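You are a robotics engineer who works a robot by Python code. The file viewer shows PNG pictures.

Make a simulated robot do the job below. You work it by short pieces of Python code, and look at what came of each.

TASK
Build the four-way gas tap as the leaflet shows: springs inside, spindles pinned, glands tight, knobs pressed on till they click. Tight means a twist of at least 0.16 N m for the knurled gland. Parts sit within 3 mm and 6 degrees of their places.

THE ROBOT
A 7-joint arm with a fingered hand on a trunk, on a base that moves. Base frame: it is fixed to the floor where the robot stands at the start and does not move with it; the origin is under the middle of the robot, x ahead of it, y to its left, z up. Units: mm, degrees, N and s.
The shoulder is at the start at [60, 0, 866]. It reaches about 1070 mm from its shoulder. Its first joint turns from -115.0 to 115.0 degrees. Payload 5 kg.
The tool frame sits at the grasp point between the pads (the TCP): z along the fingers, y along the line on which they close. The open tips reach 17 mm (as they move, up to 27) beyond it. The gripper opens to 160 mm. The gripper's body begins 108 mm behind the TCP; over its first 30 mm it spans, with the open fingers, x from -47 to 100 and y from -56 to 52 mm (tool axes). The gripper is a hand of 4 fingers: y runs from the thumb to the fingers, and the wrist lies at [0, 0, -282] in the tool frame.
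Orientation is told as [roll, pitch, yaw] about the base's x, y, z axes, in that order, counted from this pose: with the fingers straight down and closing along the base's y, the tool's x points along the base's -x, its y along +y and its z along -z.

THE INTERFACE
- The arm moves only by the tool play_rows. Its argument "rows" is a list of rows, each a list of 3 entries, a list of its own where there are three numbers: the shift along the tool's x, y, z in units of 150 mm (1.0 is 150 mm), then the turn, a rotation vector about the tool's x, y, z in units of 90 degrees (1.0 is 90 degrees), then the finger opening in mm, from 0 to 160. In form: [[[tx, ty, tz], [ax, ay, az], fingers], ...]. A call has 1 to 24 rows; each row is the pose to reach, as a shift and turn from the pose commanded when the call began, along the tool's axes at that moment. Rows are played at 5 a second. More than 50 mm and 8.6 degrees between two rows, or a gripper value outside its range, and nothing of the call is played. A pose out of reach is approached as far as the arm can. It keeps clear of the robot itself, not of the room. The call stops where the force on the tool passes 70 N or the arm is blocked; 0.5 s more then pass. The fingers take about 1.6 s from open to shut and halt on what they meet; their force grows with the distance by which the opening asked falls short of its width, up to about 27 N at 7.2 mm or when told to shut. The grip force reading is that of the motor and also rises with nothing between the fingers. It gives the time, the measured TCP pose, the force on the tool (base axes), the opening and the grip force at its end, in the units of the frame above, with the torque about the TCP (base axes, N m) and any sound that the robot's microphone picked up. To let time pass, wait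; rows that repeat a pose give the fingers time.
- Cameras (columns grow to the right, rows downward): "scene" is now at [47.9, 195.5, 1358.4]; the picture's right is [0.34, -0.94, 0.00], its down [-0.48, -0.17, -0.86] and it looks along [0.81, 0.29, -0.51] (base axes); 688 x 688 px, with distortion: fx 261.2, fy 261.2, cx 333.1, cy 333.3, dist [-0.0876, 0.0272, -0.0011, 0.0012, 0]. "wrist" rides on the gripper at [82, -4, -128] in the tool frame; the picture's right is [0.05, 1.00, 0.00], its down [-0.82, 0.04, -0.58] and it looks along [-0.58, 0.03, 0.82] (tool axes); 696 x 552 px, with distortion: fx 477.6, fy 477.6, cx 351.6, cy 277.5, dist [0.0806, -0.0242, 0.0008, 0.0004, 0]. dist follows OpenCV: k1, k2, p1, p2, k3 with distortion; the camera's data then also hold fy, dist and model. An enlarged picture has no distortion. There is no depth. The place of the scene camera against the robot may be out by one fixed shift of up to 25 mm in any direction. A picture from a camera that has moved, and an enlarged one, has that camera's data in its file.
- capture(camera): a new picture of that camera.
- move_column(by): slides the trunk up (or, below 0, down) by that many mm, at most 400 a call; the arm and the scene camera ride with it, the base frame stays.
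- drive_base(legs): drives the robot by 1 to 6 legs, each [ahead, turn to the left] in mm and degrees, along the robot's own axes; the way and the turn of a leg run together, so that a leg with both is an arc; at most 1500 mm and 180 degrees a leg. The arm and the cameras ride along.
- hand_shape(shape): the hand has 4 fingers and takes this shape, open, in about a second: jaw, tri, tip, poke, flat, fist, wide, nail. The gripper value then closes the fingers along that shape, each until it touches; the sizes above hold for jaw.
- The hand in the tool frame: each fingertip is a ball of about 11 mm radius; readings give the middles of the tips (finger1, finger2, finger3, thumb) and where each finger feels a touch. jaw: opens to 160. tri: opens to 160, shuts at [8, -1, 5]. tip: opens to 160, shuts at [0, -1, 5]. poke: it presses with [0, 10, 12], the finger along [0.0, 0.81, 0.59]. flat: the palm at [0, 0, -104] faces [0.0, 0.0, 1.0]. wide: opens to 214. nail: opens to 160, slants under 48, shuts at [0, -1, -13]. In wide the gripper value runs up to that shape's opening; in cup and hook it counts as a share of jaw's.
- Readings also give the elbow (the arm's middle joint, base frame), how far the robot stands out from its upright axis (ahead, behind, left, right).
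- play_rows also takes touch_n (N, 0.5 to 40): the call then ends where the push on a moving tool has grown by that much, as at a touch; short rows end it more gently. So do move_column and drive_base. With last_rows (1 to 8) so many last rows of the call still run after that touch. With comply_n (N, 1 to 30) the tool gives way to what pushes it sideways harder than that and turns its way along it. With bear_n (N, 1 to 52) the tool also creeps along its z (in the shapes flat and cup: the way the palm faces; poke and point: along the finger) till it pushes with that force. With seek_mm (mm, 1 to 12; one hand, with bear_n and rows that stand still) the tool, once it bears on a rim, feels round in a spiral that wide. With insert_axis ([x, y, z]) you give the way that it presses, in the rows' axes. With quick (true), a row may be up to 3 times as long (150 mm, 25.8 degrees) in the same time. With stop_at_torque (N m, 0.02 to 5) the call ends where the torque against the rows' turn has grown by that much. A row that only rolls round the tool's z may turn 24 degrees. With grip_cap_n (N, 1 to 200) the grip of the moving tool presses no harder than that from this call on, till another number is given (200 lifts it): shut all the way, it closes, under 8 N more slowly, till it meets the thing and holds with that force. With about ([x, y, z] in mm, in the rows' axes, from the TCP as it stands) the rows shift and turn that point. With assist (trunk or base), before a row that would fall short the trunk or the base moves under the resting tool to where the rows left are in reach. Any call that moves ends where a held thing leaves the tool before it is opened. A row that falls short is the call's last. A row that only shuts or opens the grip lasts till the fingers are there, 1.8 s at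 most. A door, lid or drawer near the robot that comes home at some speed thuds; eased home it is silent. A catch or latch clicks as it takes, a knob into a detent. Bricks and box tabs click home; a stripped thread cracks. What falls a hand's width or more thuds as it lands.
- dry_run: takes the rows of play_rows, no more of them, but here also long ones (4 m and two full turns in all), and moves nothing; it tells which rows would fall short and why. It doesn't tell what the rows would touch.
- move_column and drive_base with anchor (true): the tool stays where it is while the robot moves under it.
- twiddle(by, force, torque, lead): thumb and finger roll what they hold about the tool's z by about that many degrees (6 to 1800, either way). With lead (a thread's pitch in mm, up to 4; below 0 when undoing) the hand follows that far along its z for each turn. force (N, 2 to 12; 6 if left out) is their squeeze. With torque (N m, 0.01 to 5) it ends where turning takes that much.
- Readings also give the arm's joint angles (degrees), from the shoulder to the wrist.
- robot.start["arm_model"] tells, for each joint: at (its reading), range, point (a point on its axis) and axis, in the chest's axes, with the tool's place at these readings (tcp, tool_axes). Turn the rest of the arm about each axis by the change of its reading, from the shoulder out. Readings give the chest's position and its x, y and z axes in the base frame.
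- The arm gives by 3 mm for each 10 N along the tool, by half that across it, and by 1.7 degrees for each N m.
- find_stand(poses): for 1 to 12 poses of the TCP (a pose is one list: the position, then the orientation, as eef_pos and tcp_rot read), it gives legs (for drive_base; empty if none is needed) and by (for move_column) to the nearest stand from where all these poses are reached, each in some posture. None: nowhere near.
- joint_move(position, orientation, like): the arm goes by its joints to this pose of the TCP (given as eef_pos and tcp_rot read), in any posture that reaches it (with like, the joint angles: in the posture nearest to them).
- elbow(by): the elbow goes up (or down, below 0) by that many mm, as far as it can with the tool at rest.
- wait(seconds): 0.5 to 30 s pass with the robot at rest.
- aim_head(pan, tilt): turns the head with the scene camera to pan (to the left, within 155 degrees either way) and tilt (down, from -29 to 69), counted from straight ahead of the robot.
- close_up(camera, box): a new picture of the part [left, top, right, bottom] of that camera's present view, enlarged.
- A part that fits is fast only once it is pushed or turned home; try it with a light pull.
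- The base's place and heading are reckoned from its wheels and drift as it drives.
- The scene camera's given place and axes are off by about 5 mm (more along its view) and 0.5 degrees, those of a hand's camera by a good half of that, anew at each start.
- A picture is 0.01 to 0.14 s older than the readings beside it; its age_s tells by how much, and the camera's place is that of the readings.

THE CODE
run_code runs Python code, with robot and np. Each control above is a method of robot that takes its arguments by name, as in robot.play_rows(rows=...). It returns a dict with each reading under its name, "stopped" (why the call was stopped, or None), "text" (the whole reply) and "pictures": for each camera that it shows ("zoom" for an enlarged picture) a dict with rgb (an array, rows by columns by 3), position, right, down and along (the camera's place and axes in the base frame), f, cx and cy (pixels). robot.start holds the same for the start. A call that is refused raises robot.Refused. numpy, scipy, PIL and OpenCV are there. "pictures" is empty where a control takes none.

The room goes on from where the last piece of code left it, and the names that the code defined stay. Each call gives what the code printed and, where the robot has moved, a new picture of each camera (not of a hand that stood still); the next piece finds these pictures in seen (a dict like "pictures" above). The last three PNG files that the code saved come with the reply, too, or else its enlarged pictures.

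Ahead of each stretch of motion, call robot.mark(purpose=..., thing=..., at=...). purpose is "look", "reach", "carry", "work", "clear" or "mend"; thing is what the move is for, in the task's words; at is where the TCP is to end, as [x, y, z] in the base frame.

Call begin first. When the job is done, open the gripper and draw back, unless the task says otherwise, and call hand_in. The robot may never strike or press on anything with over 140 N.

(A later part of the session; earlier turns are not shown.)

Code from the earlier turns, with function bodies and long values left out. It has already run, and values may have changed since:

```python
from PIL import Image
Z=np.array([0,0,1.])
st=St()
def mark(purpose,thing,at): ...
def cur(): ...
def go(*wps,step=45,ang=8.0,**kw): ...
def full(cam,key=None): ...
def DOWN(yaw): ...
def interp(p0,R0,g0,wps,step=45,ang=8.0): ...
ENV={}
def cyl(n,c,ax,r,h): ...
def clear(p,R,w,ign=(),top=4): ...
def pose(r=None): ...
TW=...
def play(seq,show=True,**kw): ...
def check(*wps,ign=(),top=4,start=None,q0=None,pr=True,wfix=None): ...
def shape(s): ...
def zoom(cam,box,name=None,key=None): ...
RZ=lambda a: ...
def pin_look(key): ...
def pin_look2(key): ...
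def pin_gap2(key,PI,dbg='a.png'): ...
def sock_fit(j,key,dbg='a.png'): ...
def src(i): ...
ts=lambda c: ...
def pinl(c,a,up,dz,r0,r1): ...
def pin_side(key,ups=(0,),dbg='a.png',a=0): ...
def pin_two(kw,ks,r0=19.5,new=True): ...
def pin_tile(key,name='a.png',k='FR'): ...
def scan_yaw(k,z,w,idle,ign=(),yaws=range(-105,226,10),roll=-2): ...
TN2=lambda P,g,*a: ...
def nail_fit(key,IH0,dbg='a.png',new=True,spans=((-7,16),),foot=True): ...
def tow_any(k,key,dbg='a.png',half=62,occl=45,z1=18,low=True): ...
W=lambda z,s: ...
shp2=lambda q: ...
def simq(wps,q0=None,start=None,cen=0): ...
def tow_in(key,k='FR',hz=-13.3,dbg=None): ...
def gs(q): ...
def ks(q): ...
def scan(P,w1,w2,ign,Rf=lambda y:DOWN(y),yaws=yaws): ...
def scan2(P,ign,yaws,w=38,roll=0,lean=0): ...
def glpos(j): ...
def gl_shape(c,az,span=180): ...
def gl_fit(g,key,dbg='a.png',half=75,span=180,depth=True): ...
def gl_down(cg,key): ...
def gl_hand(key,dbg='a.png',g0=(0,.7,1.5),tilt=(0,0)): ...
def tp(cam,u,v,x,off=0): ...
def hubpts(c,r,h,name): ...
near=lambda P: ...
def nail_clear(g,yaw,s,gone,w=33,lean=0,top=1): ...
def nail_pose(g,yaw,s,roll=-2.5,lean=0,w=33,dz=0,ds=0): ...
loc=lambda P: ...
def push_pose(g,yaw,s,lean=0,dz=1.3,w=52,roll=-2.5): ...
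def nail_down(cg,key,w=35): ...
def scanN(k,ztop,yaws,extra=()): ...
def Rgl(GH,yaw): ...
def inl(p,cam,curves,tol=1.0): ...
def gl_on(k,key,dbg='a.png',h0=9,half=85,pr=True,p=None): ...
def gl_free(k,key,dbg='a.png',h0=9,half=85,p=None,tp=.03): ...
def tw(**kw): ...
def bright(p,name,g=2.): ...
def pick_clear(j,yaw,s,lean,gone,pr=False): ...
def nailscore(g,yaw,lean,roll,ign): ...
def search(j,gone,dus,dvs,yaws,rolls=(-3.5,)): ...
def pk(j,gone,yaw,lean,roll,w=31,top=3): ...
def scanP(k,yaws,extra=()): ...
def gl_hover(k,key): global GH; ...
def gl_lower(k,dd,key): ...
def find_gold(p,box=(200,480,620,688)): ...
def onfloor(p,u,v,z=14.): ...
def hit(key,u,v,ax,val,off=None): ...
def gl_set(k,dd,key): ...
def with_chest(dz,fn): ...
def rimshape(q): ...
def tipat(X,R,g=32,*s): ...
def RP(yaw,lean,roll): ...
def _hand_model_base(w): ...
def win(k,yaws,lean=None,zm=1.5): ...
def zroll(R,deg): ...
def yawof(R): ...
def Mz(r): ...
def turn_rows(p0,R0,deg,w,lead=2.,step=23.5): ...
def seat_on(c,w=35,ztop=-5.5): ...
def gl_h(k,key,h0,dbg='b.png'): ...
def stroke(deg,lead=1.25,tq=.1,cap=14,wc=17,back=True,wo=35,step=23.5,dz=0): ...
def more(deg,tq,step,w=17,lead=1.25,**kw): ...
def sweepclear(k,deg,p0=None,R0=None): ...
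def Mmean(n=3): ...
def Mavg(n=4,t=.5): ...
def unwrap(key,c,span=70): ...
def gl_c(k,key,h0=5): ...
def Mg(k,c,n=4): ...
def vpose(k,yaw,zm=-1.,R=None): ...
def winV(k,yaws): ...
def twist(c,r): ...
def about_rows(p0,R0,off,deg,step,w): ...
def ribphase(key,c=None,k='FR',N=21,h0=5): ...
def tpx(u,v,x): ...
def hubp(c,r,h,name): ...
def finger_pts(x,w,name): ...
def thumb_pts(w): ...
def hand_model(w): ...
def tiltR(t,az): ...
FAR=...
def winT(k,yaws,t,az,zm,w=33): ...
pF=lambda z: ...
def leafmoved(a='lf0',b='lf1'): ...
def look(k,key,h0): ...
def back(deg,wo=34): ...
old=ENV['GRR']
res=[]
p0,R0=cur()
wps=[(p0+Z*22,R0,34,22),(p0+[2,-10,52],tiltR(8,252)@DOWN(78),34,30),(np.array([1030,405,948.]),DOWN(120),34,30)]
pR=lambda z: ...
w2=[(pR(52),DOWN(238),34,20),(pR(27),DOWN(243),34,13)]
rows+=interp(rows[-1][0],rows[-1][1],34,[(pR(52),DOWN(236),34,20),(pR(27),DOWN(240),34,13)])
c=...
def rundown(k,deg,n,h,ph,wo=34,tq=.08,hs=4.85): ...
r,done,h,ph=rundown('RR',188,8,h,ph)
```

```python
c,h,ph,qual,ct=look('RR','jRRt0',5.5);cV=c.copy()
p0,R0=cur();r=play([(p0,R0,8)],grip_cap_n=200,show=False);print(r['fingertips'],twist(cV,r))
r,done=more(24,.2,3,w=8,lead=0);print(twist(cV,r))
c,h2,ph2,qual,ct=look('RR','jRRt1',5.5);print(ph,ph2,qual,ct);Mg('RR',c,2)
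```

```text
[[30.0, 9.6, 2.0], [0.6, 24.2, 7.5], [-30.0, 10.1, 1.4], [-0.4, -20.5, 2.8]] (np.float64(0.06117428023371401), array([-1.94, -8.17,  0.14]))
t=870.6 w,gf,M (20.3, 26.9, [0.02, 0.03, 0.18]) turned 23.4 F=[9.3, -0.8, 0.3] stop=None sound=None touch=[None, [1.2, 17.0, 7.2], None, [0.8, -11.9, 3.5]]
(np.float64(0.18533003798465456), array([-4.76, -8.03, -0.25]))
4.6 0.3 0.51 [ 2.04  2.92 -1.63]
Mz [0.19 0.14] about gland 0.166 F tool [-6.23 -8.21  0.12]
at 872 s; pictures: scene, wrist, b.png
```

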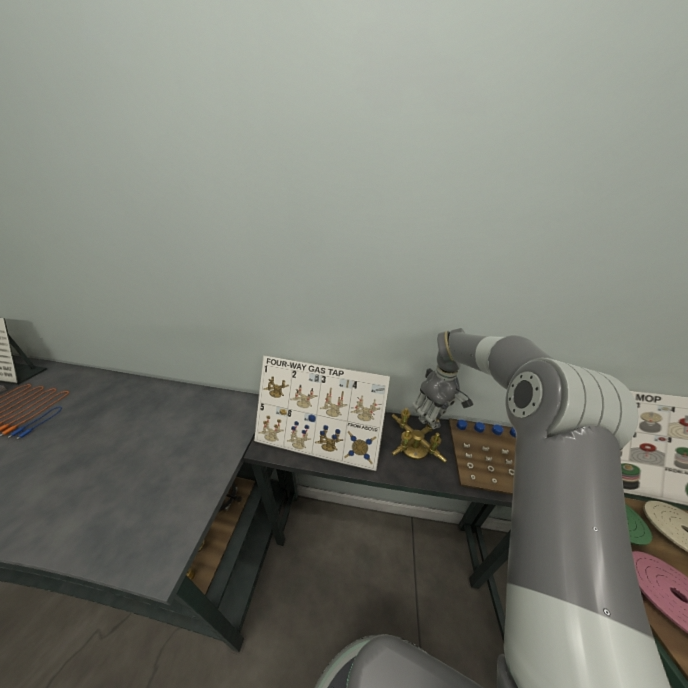

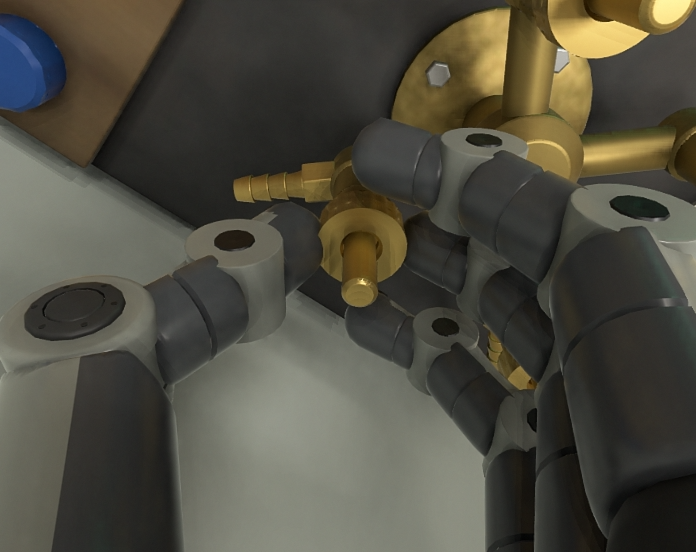

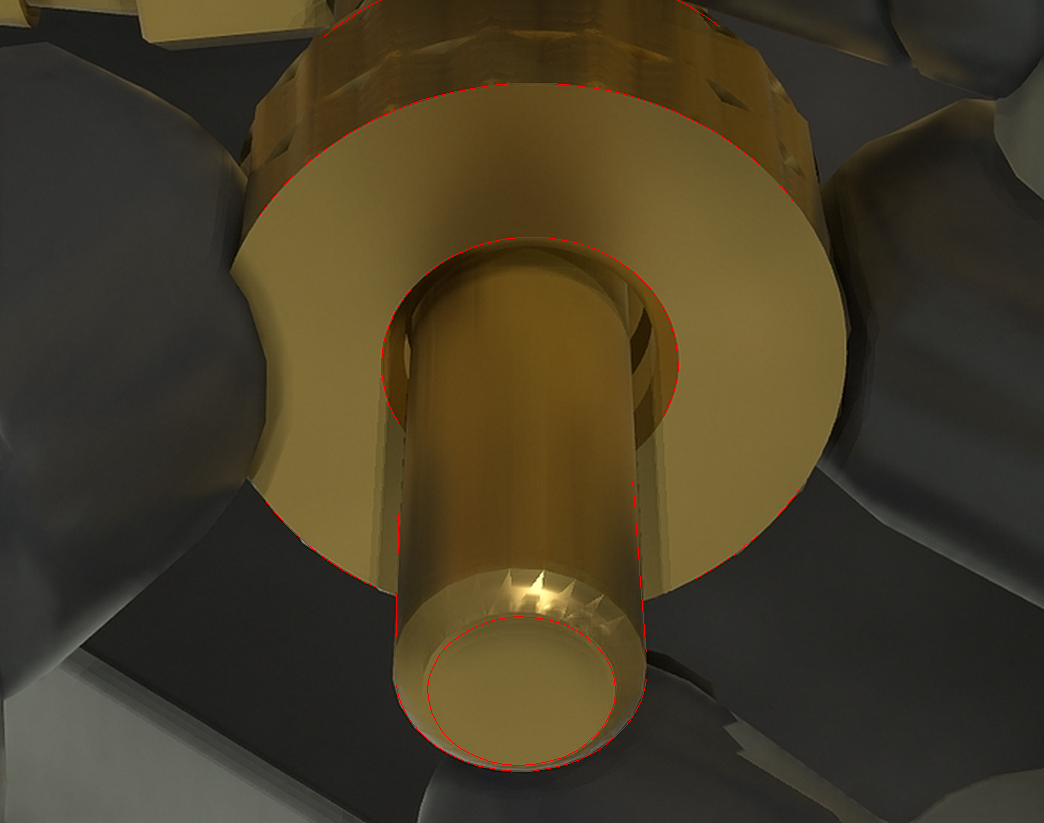

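```python
cyl('GRR',TW['RR']-Z*7.1,Z,14.5,12);st.idle=125
p0,R0=cur();pL=lambda z:TW['RL']+Z*(z+5.2)
wps=[(p0+Z*22,R0,34,22),(p0+[0,6,52],DOWN(224),34,30),(pL(52)+[0,-12,2],DOWN(248),34,25),(pL(45),DOWN(253),34,14),(pL(28),DOWN(255),34,12)]
q=check(*wps,ign=('GRR',),top=5);print([ (zm,min(winT('RL',range(119,256,3),0,0,zm,34),key=lambda a:a[1])) for zm in(6,-1)])
mark('reach','gland',TW['RL']+Z*5)
r=play([(p0,R0,34)]+interp(p0,R0,34,wps),grip_cap_n=25);print(r['joint angles'],r['elbow'])
c,h=gl_h('RL','jRL0',11.3);print(c-TW['RL'])
if not r['stopped']:
    r=go((pL(15),DOWN(255),34,10),(pL(5.6),DOWN(255),34,6),touch_n=4)
    c,h,ph,qual,ct=look('RL','jRL1',11);print(h,ph,ct,sweepclear('RL',136),r['joint angles'])
```

```text
clear [(7.5, 'towRR', 'f2tip', 0), (8.4, 'SRL', 'f3nail', 11), (8.9, 'GRL', 'f3hub', 0), (11.1, 'SRR', 'thumbtip', 3), (11.3, 'leaflet', 'box', 20)] of 20 | arm (50.0, 'wall') q [  -0.   43.   24.   73.  -40.   79. -170.] margin 2 ikerr 0.0
[(6, (143, 6.8, 'leaflet', 'palm')), (-1, (143, 7.2, 'leaflet', 'palm'))]
t=875.9 pinch=[1077.89  456.25  912.05] z=[ 0.01  0.   -1.  ] x=[-0.26 -0.97 -0.01] err=[ 1.22  2.09 -0.55] F=[-0.48  1.1   0.  ] w=35.3 gf=0.1
[0.1, 44.2, 24.1, 73.4, -39.7, 78.0, -171.0] [566.9, 563.3, 1322.3]
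spindle top-TW [ 0.    1.29 30.41] 0.54 | gland rel spindle [ 0.71 -0.07  9.56  0.32  0.55] 0.24 0.95 | gland top in pinch frame [ 1.14  1.17 16.95]
   concentric height 9.7
[ 0.71  1.22 10.47]
t=877.2 pinch=[1076.94  455.42  889.77] z=[ 0.02  0.   -1.  ] x=[-0.26 -0.97 -0.01] err=[ 0.26  1.26 -0.42] F=[-0.72 -0.61  0.2 ] w=35.3 gf=0.1
9.704113042507016 4.7 [ 0.97 -0.08  0.63] [(6.8, 'leaflet', 'palm'), (6.8, 'leaflet', 'palm')] [0.1, 45.5, 24.0, 74.6, -39.4, 75.1, -169.5]
at 877 s; pictures: scene, wrist, b.png
```

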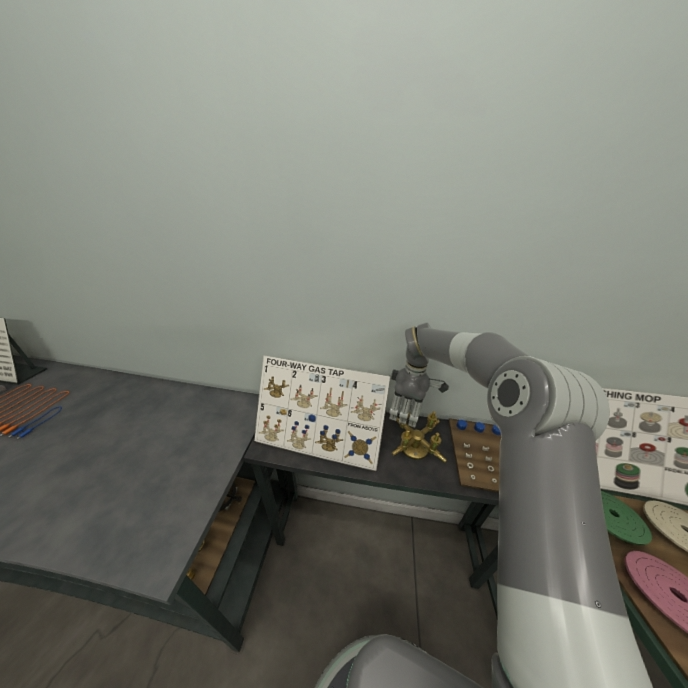

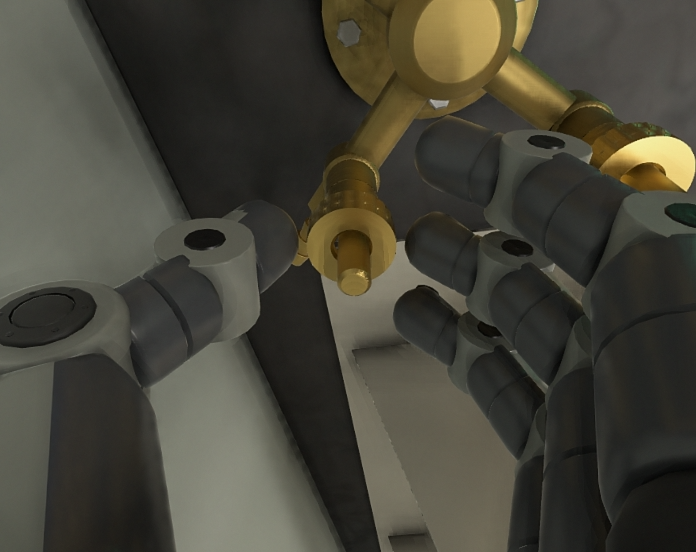

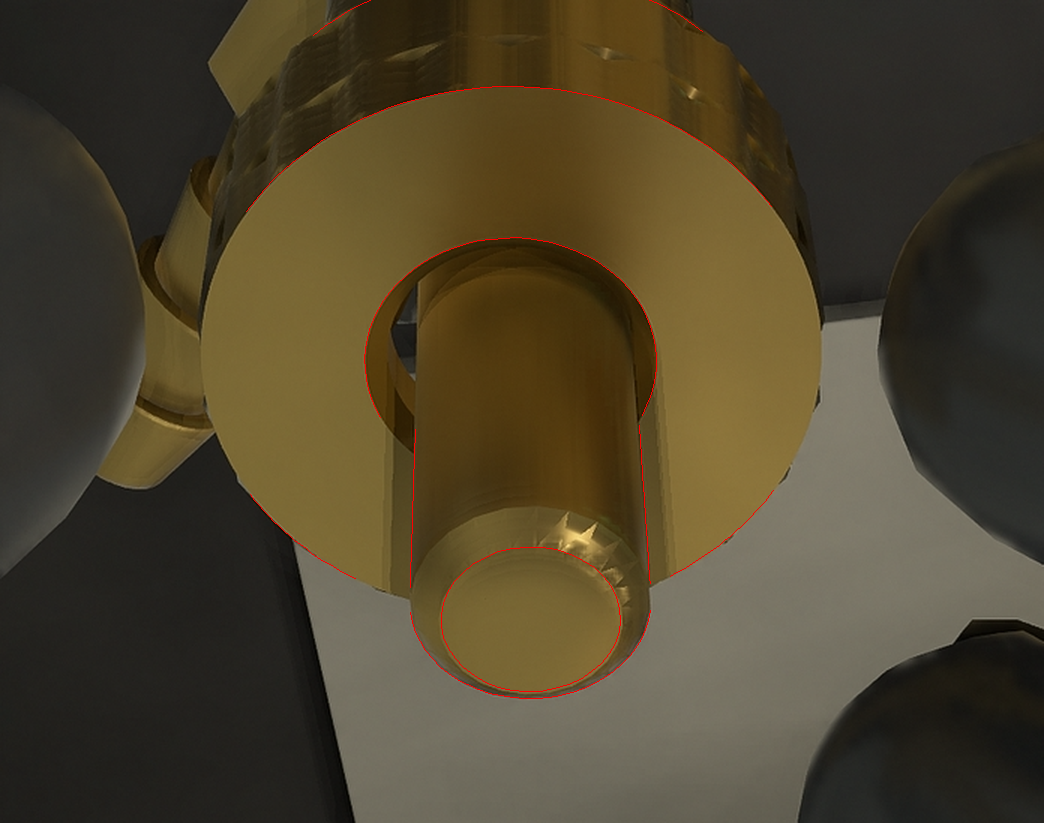

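```python
print(st.r['text'])
print(cur(),pose())
p=full('scene');Image.fromarray(p['rgb']).save('a.png');p=full('wrist');Image.fromarray(p['rgb']).save('b.png')
```

```text
clock: 877.2
eef_pos: [884.9, 764.9, 895.6]
tcp_rot: [0.1, -0.4, 92.8]
force: [-0.5, -0.8, 0.2]
moment: [-0.01, -0.05, 0.02]
grip_width: 35.3
finger_force: 0.1
shape: jaw
fingertips: [[30.0, 26.8, 5.6], [0.6, 28.2, 6.5], [-30.6, 27.9, 6.1], [-0.1, -30.0, 4.3]]
joint angles: [0.1, 45.5, 24.0, 74.6, -39.4, 75.1, -169.5]
elbow: [573.2, 565.2, 1319.5]
joints allow a turn about the tool's z of: [360.0, -10.0]
trunk travel left (down, up): [-680.0, 310.0]
robot x, y, heading: [220.7, 492.1, 8.8]
stands out: [783.0, 302.0, 345.0, 345.0]
chest position: [219.1, 493.5, 1071.5]
chest axes: [[0.9882, 0.1533, -0.0002], [-0.1533, 0.9882, -0.0001], [0.0001, 0.0002, 1.0]]
head pan, tilt: [19.8, 30.9]
(array([1076. ,  454.3,  895.4]), array([[-0.26, -0.97,  0.  ],
       [-0.97,  0.26,  0.  ],
       [ 0.  ,  0.  , -1.  ]])) (array([1076.26,  455.56,  894.98]), array([[-0.26, -0.97, -0.  ],
       [-0.97,  0.26,  0.01],
       [-0.01,  0.  , -1.  ]]))
at 877 s; pictures: a.png, b.png
```

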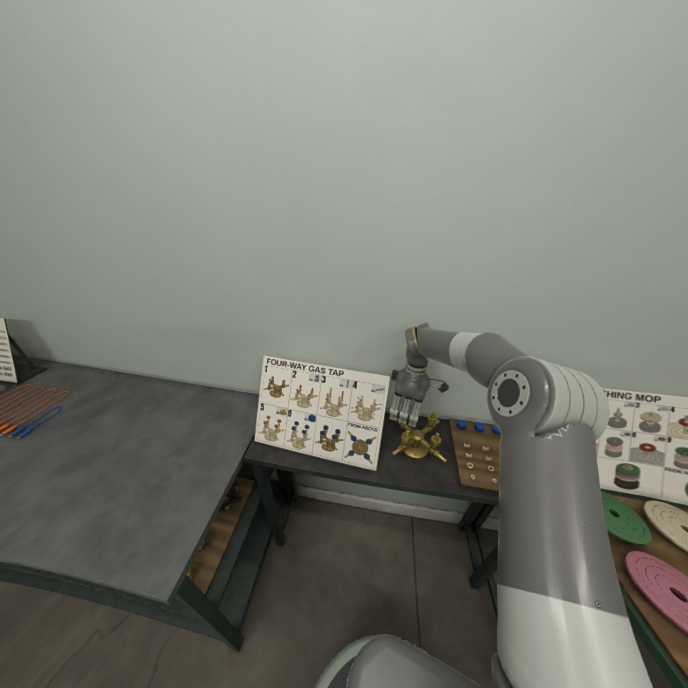

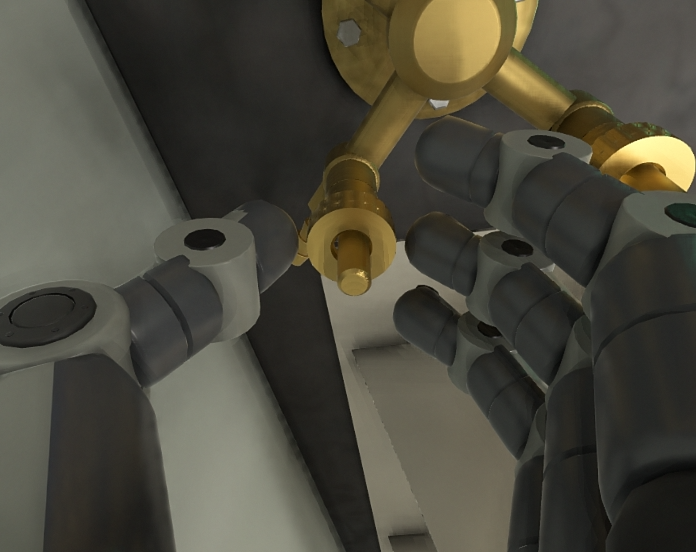

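```python
print(sweepclear('RL',136))
zoom('scene',[250,345,400,480],None,'lf0')
mark('work','rear-left gland: screw it down',TW['RL']+Z*6)
r,done=stroke(136,step=12,wo=34,back=False,tq=.12)
c,h2,ph2,qual,ct=look('RL','jRLe0',9.2);print(h2,ph2,qual,ct,(ph2-4.7+done+9)%18-9)
zoom('scene',[250,345,400,480],'a.png','lf1');print(leafmoved());print(r['text'])
```

```text
[(6.8, 'leaflet', 'palm'), (6.8, 'leaflet', 'palm')]
t=881.5 grip (23.1, 13.6, 0.01) -> (20.5, 12.8, 0.05) turned 136 F=[-1.1, -3.4, 1.0] stop=None sound=None
10.14272177918623 0.6 0.5 [0.66 1.4  0.8 ] 5.664652770271999
[ 0.1  -0.03]
clock: 881.5
eef_pos: [885.1, 763.5, 895.3]
tcp_rot: [0.1, 0.2, -43.0]
force: [-1.1, -3.4, 1.0]
moment: [-0.02, 0.03, 0.05]
grip_width: 20.5
finger_force: 12.8
shape: jaw
fingertips: [[30.2, 12.0, 4.7], [-0.3, 24.9, 6.8], [-29.9, 15.5, 4.3], [0.1, -23.5, 2.9]]
touch: [-, [-0.1, 16.0, 7.0], -, [-1.7, -13.0, 3.3]]
joint angles: [-15.8, 43.3, -2.2, 74.8, -18.3, 73.0, -45.3]
elbow: [547.0, 622.1, 1327.1]
joints allow a turn about the tool's z of: [300.0, -140.0]
trunk travel left (down, up): [-680.0, 310.0]
robot x, y, heading: [220.7, 492.1, 8.8]
stands out: [779.0, 302.0, 345.0, 345.0]
chest position: [218.8, 493.2, 1071.5]
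chest axes: [[0.9882, 0.1534, 0.0001], [-0.1534, 0.9882, 0.0001], [-0.0001, -0.0002, 1.0]]
head pan, tilt: [19.8, 30.9]
at 881 s; pictures: scene, wrist, b.png, a.png
```

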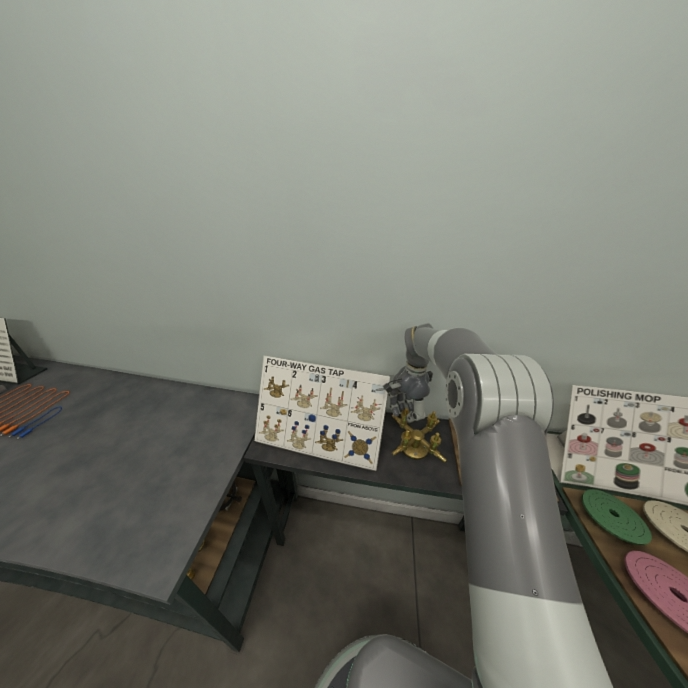

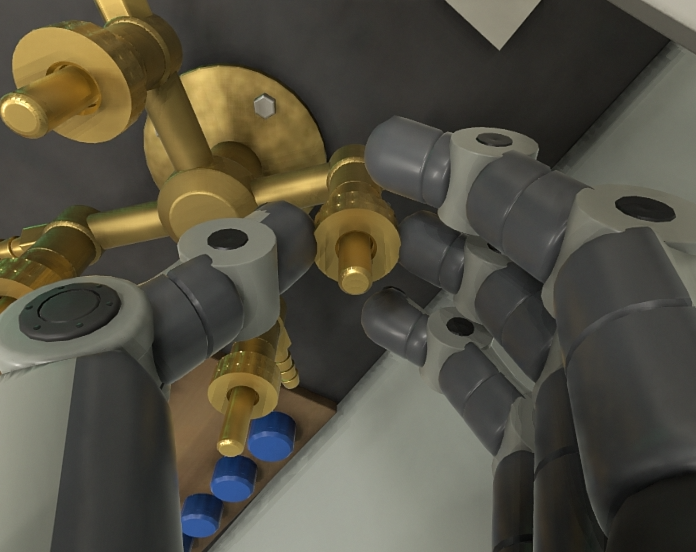

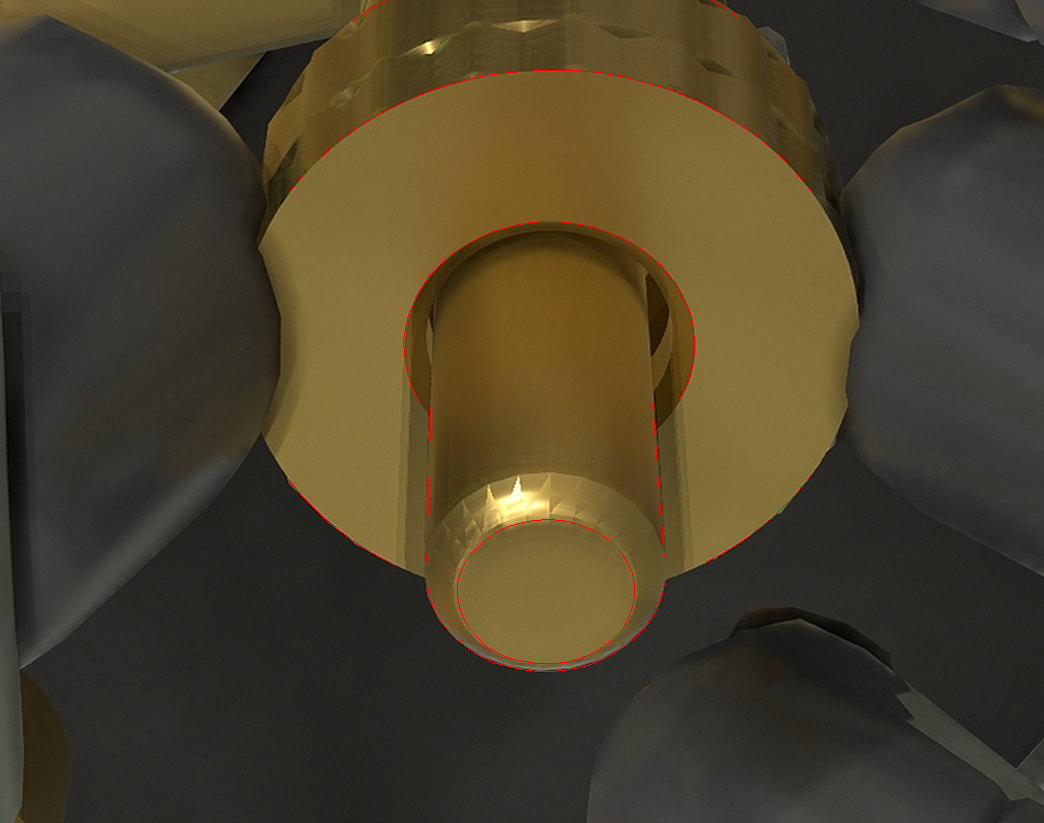

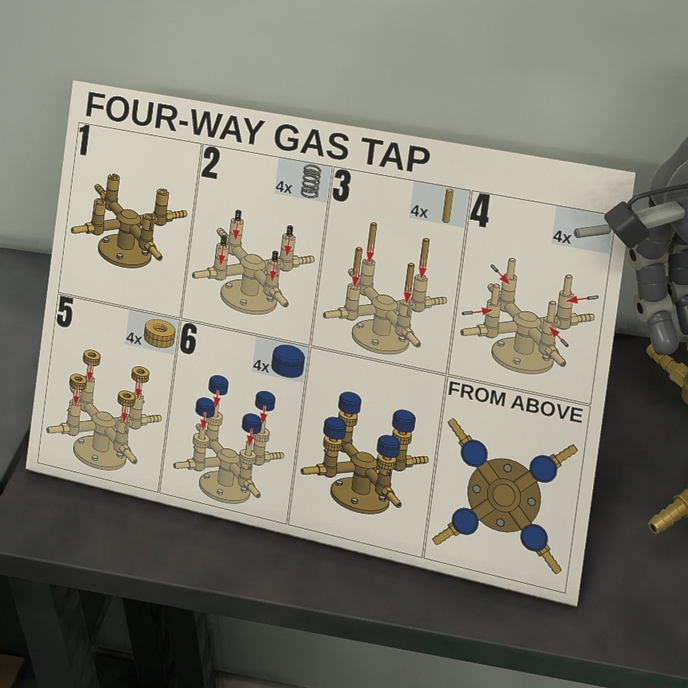

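```python
r=back(136,34);c,h,ph,qual,ct=look('RL','jRLs0',9.2);print(h,ph,qual,ct,r['force'],r['stopped'])
if not r['stopped']:
    r,done,h,ph=rundown('RL',136,4,h,ph,tq=.1)
zoom('scene',[250,345,400,480],None,'lf1');print(leafmoved())
```

```text
9.094736074820133 0.1 0.48 [0.97 0.45 0.37] [0.1, -0.1, -0.5] None
t=887.6 grip (22.2, 14.2, -0.01) -> (21.3, 14.4, 0.04) turned 136 F=[-2.6, -3.8, 1.3] stop=None sound=None
   end: h 9.76 mean 9.19 phase 11.2 (0.5) slip mod 18 3.4 gland in tool [ 0.71  2.21 -0.39]
   start: h 8.68 phase 11.4 (0.46) gland in tool [0.49 0.7  0.3 ] F [-0.2, -0.8, -0.6] None
t=894.1 grip (22.7, 14.3, 0.0) -> (22.5, 14.3, 0.03) turned 136 F=[-1.8, -2.4, 0.2] stop=None sound=None
   end: h 9.48 mean 8.84 phase 4.7 (0.28) slip mod 18 3.4 gland in tool [ 0.49  1.82 -0.24]
   start: h 8.12 phase 2.7 (0.46) gland in tool [ 0.32  0.01 -0.06] F [0.3, -0.4, -0.4] None
t=899.5 grip (22.0, 14.0, 0.0) -> (21.5, 14.2, 0.0) turned 136 F=[-2.2, -1.8, 0.3] stop=None sound=None
   end: h 8.81 mean 8.23 phase 13.2 (0.45) slip mod 18 2.6 gland in tool [ 0.53  1.77 -0.55]
   start: h 7.73 phase 13.3 (0.49) gland in tool [0.9  0.22 0.14] F [0.7, -1.1, 0.3] None
t=904.6 grip (25.6, 14.1, 0.0) -> (22.5, 14.4, 0.01) turned 136 F=[-1.3, -3.1, 0.7] stop=None sound=None
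   end: h 8.28 mean 7.77 phase 4.9 (0.5) slip mod 18 1.8 gland in tool [ 0.74  1.83 -0.34]
   start: h 7.50 phase 3.6 (0.42) gland in tool [ 1.02 -0.31 -0.73] F [0.2, -0.8, 0.4] None
[ 0.04 -0.28]
at 907 s; pictures: scene, wrist, b.png
```

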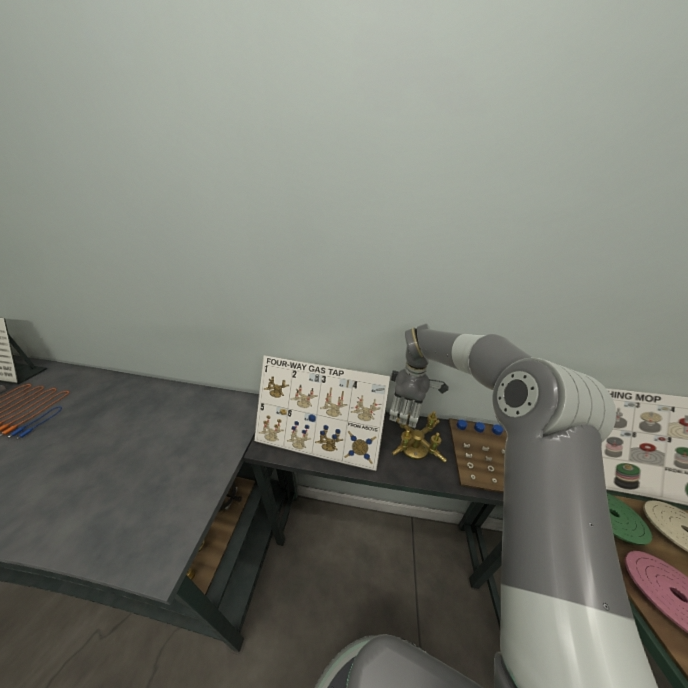

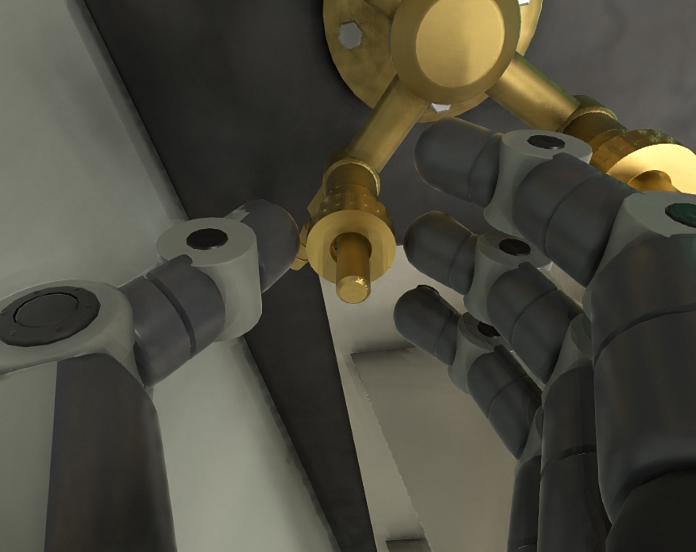

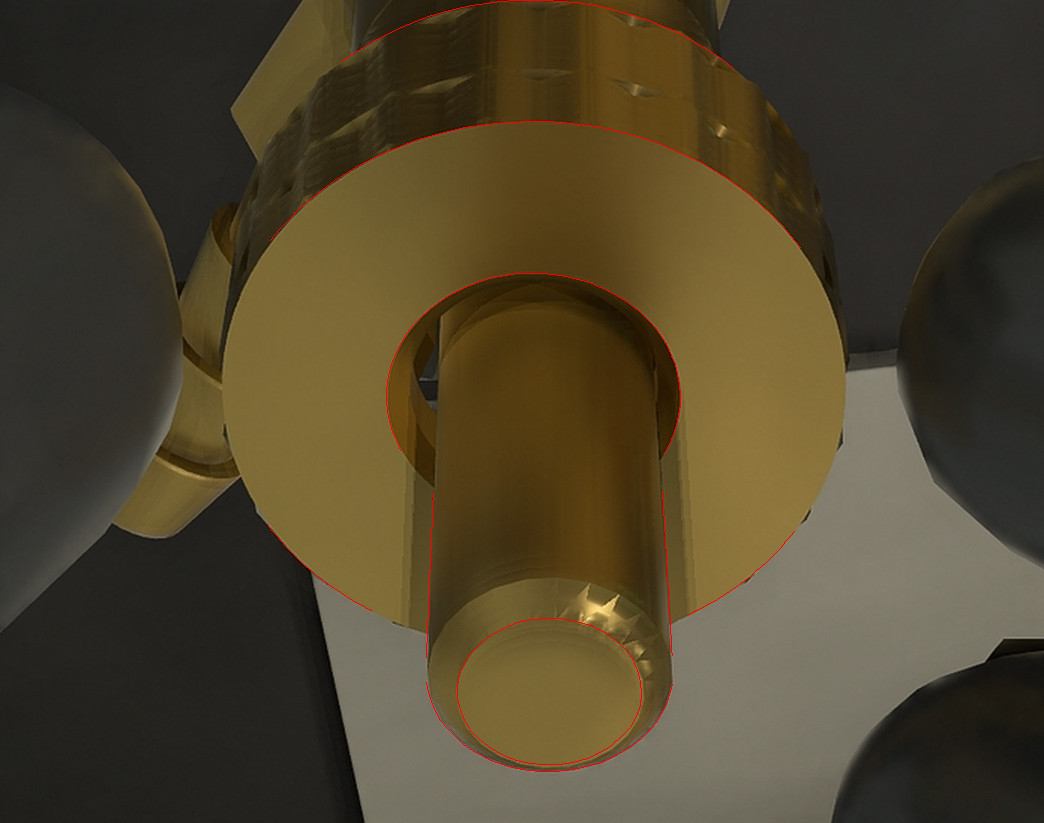

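```python
r,done,h,ph=rundown('RL',136,5,h,ph,tq=.1,hs=4.6)
zoom('scene',[250,345,400,480],None,'lf1');print(leafmoved())
```

```text
t=909.8 grip (24.8, 13.7, 0.02) -> (22.2, 13.7, 0.01) turned 136 F=[-2.2, -3.6, -0.4] stop=None sound=None
   end: h 7.89 mean 7.46 phase 14.2 (0.46) slip mod 18 2.6 gland in tool [0.39 1.71 0.08]
   start: h 6.76 phase 14.2 (0.52) gland in tool [0.6  0.61 0.62] F [0.2, 0.2, -0.4] None
t=915.3 grip (23.3, 13.4, 0.05) -> (23.0, 14.6, 0.03) turned 136 F=[-1.4, -3.2, 0.1] stop=None sound=None
   end: h 7.60 mean 6.94 phase 5.3 (0.5) slip mod 18 1.4 gland in tool [ 0.54  1.74 -0.36]
   start: h 6.30 phase 4.3 (0.41) gland in tool [ 0.83  0.03 -0.53] F [0.4, 0.0, 0.5] None
t=920.8 grip (22.1, 14.7, 0.02) -> (21.4, 14.2, 0.03) turned 136 F=[-1.8, -4.2, 0.8] stop=None sound=None
   end: h 6.99 mean 6.41 phase 14.0 (0.45) slip mod 18 1.8 gland in tool [ 0.35  1.79 -0.28]
   start: h 5.84 phase 14.3 (0.49) gland in tool [ 1.12  0.07 -0.08] F [-0.3, -0.7, 0.6] None
t=927.0 grip (25.3, 14.2, 0.02) -> (22.4, 13.8, 0.04) turned 136 F=[-3.2, -2.4, 1.3] stop=None sound=None
   end: h 6.51 mean 5.94 phase 5.8 (0.52) slip mod 18 1.5 gland in tool [ 0.77  1.86 -0.18]
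   start: h 5.31 phase 4.7 (0.4) gland in tool [ 1.76 -0.21 -0.45] F [0.2, 0.4, 0.6] None
t=932.1 grip (25.4, 14.2, -0.01) -> (21.9, 13.6, 0.02) turned 136 F=[-1.4, -4.2, -0.5] stop=None sound=None
   end: h 6.06 mean 5.45 phase 14.3 (0.42) slip mod 18 2.0 gland in tool [ 0.96  1.7  -0.25]
   start: h 5.13 phase 14.6 (0.48) gland in tool [0.37 0.32 0.33] F [-0.5, 0.4, 0.3] None
[ 0.03 -0.64]
at 935 s; pictures: scene, wrist, b.png
```

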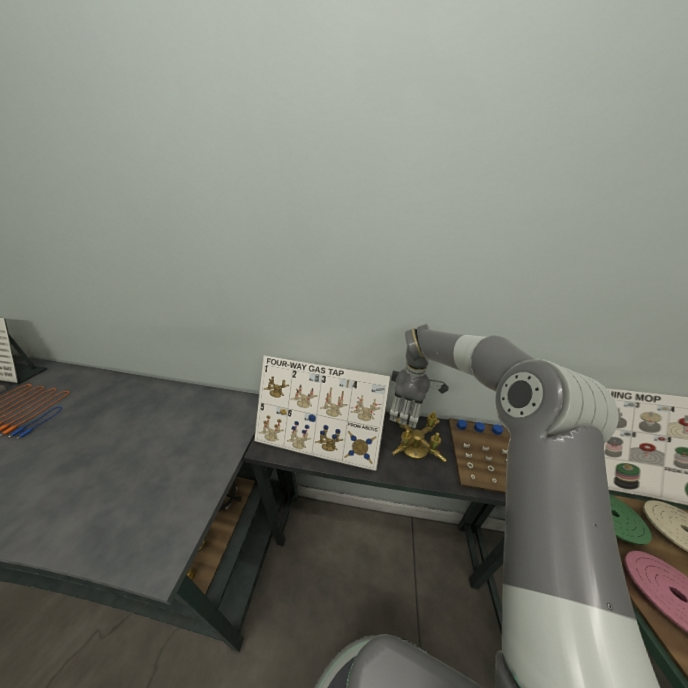

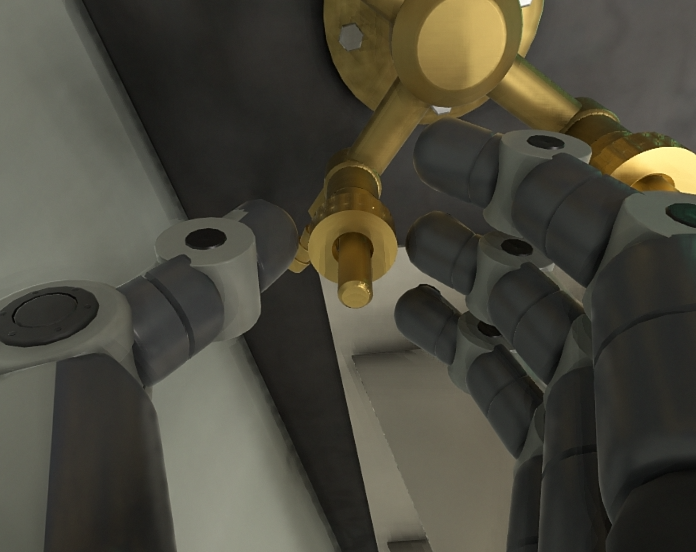

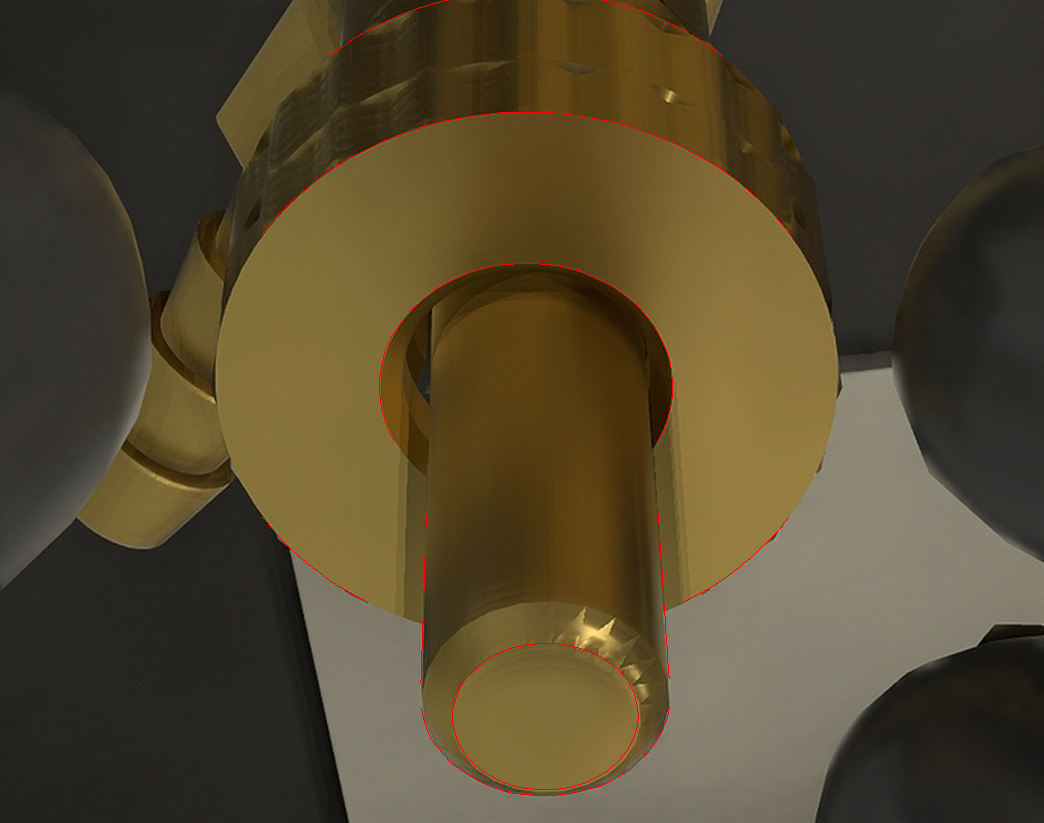

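```python
r,done=stroke(136,tq=.1,back=False,step=17)
c,h2,ph2,qual,ct=look('RL','jRLe9',5.5);print(h2,ph2,qual,ct,(ph2-ph+done+9)%18-9,twist(c,r))
```

```text
t=937.8 grip (24.1, 13.7, 0.01) -> (21.5, 14.2, 0.11) turned 136 F=[-0.3, -4.7, 1.4] stop=None sound=None
5.564957819158514 4.7 0.32 [ 1.36  1.9  -0.37] 0.2772217501139096 (np.float64(0.1107728466098607), array([-3.  , -3.62, -1.42]))
at 938 s; pictures: scene, wrist, b.png
```

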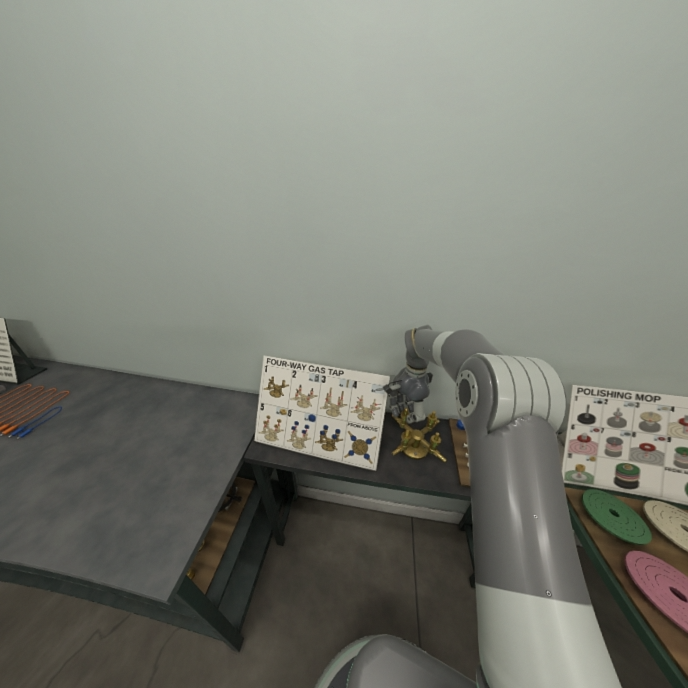

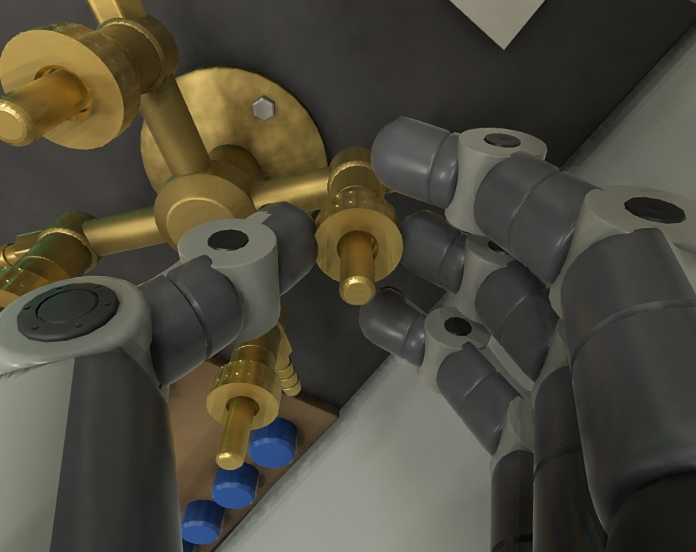

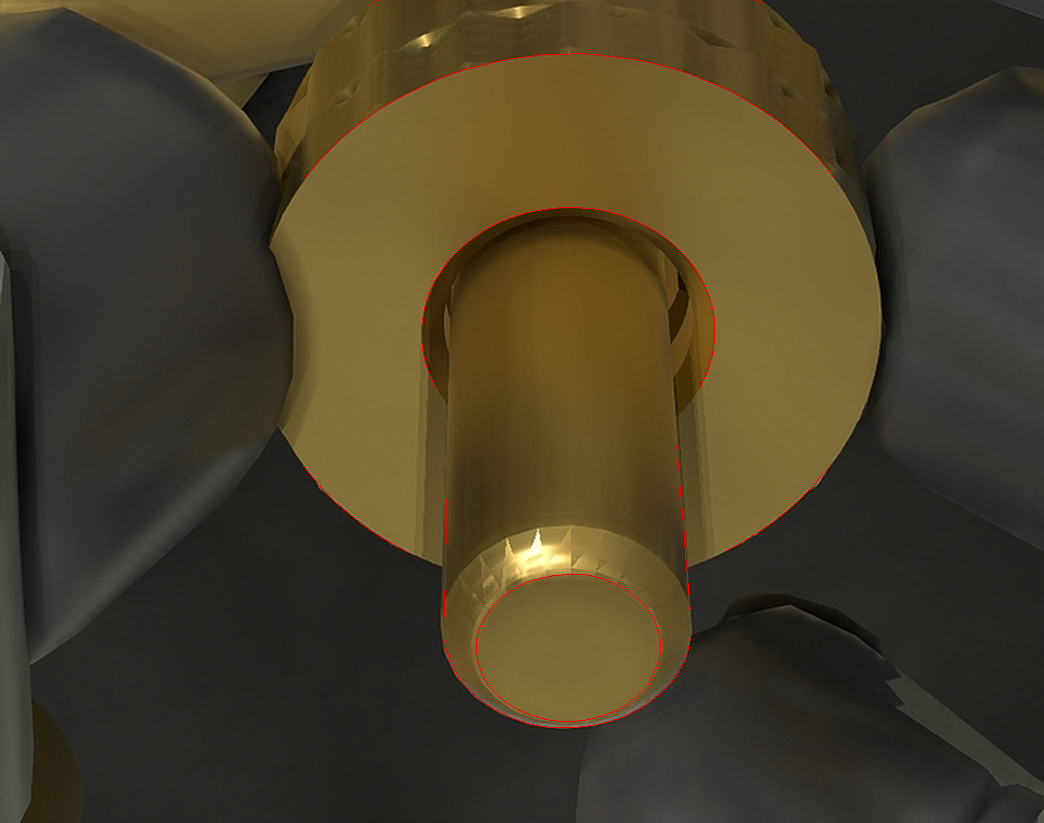

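```python
cyl('GRL',TW['RL']-Z*7.1,Z,14.5,12)
p0,R0=cur();print(p0,yawof(R0))
ig=['SRL','towRL','pinRL','GRL']+FAR
for yaw in range(140,171,5):
  for dz in (0,10):
    o=[]
    st.shape='jaw';st.idle=125
    o.append(min(clear(p0+Z*dz,DOWN(yaw),w,ig,1)[0] for w in range(34,161,9)))
    st.shape='tip'
    for idle in (95,125):
        st.idle=idle;o.append(min(clear(p0+Z*dz,DOWN(yaw),w,ig,1)[0] for w in list(range(25,161,9))+[160]))
    print(yaw,dz,o)
st.shape='jaw';st.idle=125
```

```text
[1076.    454.3   890.21] 118.99999999999997
140 0 [(-2.9, 'wall', 'f3hub'), (-12.0, 'wall', 'f3'), (-12.0, 'wall', 'f3')]
140 10 [(-2.9, 'wall', 'f3hub'), (-12.0, 'wall', 'f3'), (-12.0, 'wall', 'f3')]
145 0 [(2.7, 'wall', 'f3hub'), (-5.1, 'wall', 'f3'), (-5.1, 'wall', 'f3')]
145 10 [(2.7, 'wall', 'f3hub'), (-5.1, 'wall', 'f3'), (-5.1, 'wall', 'f3')]
150 0 [(7.7, 'leaflet', 'palm'), (2.5, 'wall', 'f3'), (2.5, 'wall', 'f3')]
150 10 [(7.7, 'leaflet', 'palm'), (2.5, 'wall', 'f3'), (2.5, 'wall', 'f3')]
155 0 [(8.7, 'leaflet', 'palm'), (8.7, 'leaflet', 'palm'), (8.7, 'leaflet', 'palm')]
155 10 [(8.7, 'leaflet', 'palm'), (8.7, 'leaflet', 'palm'), (8.7, 'leaflet', 'palm')]
160 0 [(2.9, 'GRR', 'thumbtip'), (2.9, 'GRR', 'thumbtip'), (2.9, 'GRR', 'thumbtip')]
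160 10 [(4.3, 'GRR', 'thumbtip'), (4.3, 'GRR', 'thumbtip'), (4.3, 'GRR', 'thumbtip')]
165 0 [(-4.4, 'GRR', 'thumbtip'), (-4.4, 'GRR', 'thumbtip'), (-4.4, 'GRR', 'thumbtip')]
165 10 [(-2.0, 'GRR', 'thumbtip'), (-2.0, 'GRR', 'thumbtip'), (-2.0, 'GRR', 'thumbtip')]
170 0 [(-11.8, 'GRR', 'thumbtip'), (-11.8, 'GRR', 'thumbtip'), (-11.8, 'GRR', 'thumbtip')]
170 10 [(-5.8, 'GRR', 'thumbtip'), (-5.8, 'GRR', 'thumbtip'), (-5.8, 'GRR', 'thumbtip')]
at 938 s; pictures: none, as the robot has not moved
```

```python
st.shape='tip'
ig2=ig
for yaw in range(135,186,3):
    o=[]
    for idle,w in((125,36),(95,22)):
        st.idle=idle;o.append([a for a in clear(p0,DOWN(yaw),w,ig,3) if a[2]!='palm'][0])
    print(yaw,o)
st.idle=125
for dz in(0,-5,-10):
    print(dz,min(a for w in range(34,161,9) for a in clear(p0+Z*dz,DOWN(155.5),w,ig,3) if a[2]!='palm'))
print([ (k,ENV[k][1:]) for k in('pinRL','nozRL','nutRL','armRL','hub','leaflet')])
st.shape='jaw'
```

```text
135 [(-18.2, 'wall', 'f3'), (-18.2, 'wall', 'f3')]
138 [(-14.6, 'wall', 'f3'), (-14.6, 'wall', 'f3')]
141 [(-10.7, 'wall', 'f3'), (-10.7, 'wall', 'f3')]
144 [(-6.6, 'wall', 'f3'), (-6.6, 'wall', 'f3')]
147 [(-2.2, 'wall', 'f3'), (-2.2, 'wall', 'f3')]
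150 [(2.5, 'wall', 'f3'), (2.5, 'wall', 'f3')]
153 [(7.4, 'wall', 'f3'), (7.4, 'wall', 'f3')]
156 [(10.9, 'gusset', 'f1'), (10.9, 'gusset', 'f1')]
159 [(10.5, 'gusset', 'f1'), (10.5, 'gusset', 'f1')]
162 [(10.4, 'gusset', 'f1'), (10.4, 'gusset', 'f1')]
165 [(10.6, 'gusset', 'f1'), (10.6, 'gusset', 'f1')]
168 [(9.5, 'leaflet', 'f1'), (9.5, 'leaflet', 'f1')]
171 [(8.0, 'leaflet', 'f1'), (8.0, 'leaflet', 'f1')]
174 [(6.4, 'leaflet', 'f1'), (6.4, 'leaflet', 'f1')]
177 [(4.7, 'leaflet', 'f1'), (4.7, 'leaflet', 'f1')]
180 [(3.0, 'leaflet', 'f1'), (3.0, 'leaflet', 'f1')]
183 [(1.2, 'leaflet', 'f1'), (1.2, 'leaflet', 'f1')]
0 (9.3, 'GRR', 'thumbtip')
-5 (9.3, 'GRR', 'thumbhub')
-10 (9.3, 'GRR', 'thumbhub')
[('pinRL', (array([1076. ,  454.3,  871.3]), array([0.71, 0.71, 0.  ]), 2, 13.5)), ('nozRL', (array([1076. ,  454.3,  837.7]), array([0.71, 0.71, 0.  ]), 5.5, 50)), ('nutRL', (array([1076. ,  454.3,  837.7]), array([0.71, 0.71, 0.  ]), 8, 23)), ('armRL', (array([1032.12,  410.5 ,  837.7 ]), array([0.71, 0.71, 0.  ]), 9, 60)), ('hub', (array([1032.12,  410.5 ,  782.  ]), array([0., 0., 1.]), 21, 68)), ('leaflet', (array([1012.4 ,  739.73,  911.5 ]), array([[ 0.49,  0.07, -0.87],
       [-0.03,  1.  ,  0.06],
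       [ 0.87, -0.  ,  0.49]]), array([152.1, 212. ,   1.5])))]
at 938 s; pictures: none, as the robot has not moved
```

```python
mark('work','rear-left gland: tighten it',p0)
r=back(155.5-119,34);print(r['stopped'],yawof(pose()[1]),r['force'])
zoom('scene',[250,345,400,480],None,'lf0')
shape('tip');st.idle=125;print(st.r['text'])
p1,R1=cur()
r=play([(p1,R1,36)],grip_cap_n=25,show=False)
zoom('scene',[250,345,400,480],None,'lf1');print(leafmoved())
print(look('RL','tRL0',5.),r['fingertips'],r['force'])
```

```text
None 155.4974570479477 [0.8, 0.1, -0.8]
clock: 941.4
eef_pos: [885.0, 764.4, 887.9]
tcp_rot: [0.1, 0.1, -6.9]
force: [0.1, -0.5, 0.8]
moment: [0.05, 0.0, -0.01]
grip_width: 160.0
finger_force: 0.0
shape: tip
fingertips: [[30.0, 120.9, -12.0], [0.0, 89.4, 6.8], [-29.9, 120.5, -12.6], [0.4, -90.6, 5.5]]
joint angles: [-7.6, 44.2, 11.3, 74.7, -29.0, 72.9, -74.7]
elbow: [561.2, 593.6, 1322.8]
trunk travel left (down, up): [-680.0, 310.0]
robot x, y, heading: [220.7, 492.1, 8.8]
stands out: [775.0, 302.0, 345.0, 345.0]
chest position: [219.0, 493.5, 1071.1]
chest axes: [[0.9882, 0.1533, -0.0001], [-0.1533, 0.9882, -0.0001], [0.0001, 0.0001, 1.0]]
head pan, tilt: [19.8, 30.9]
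[-0.  0.]
(array([1075.99,  455.9 ,  888.77]), np.float64(6.113572839548815), np.float64(4.4), np.float64(0.54), array([-0.27, -0.76, -0.74])) [[29.9, 124.2, -14.7], [-0.2, 27.4, 6.2], [-30.3, 125.3, -14.6], [0.6, -30.4, 4.5]] [0.0, 0.3, 0.0]
at 944 s; pictures: scene, wrist, b.png
```

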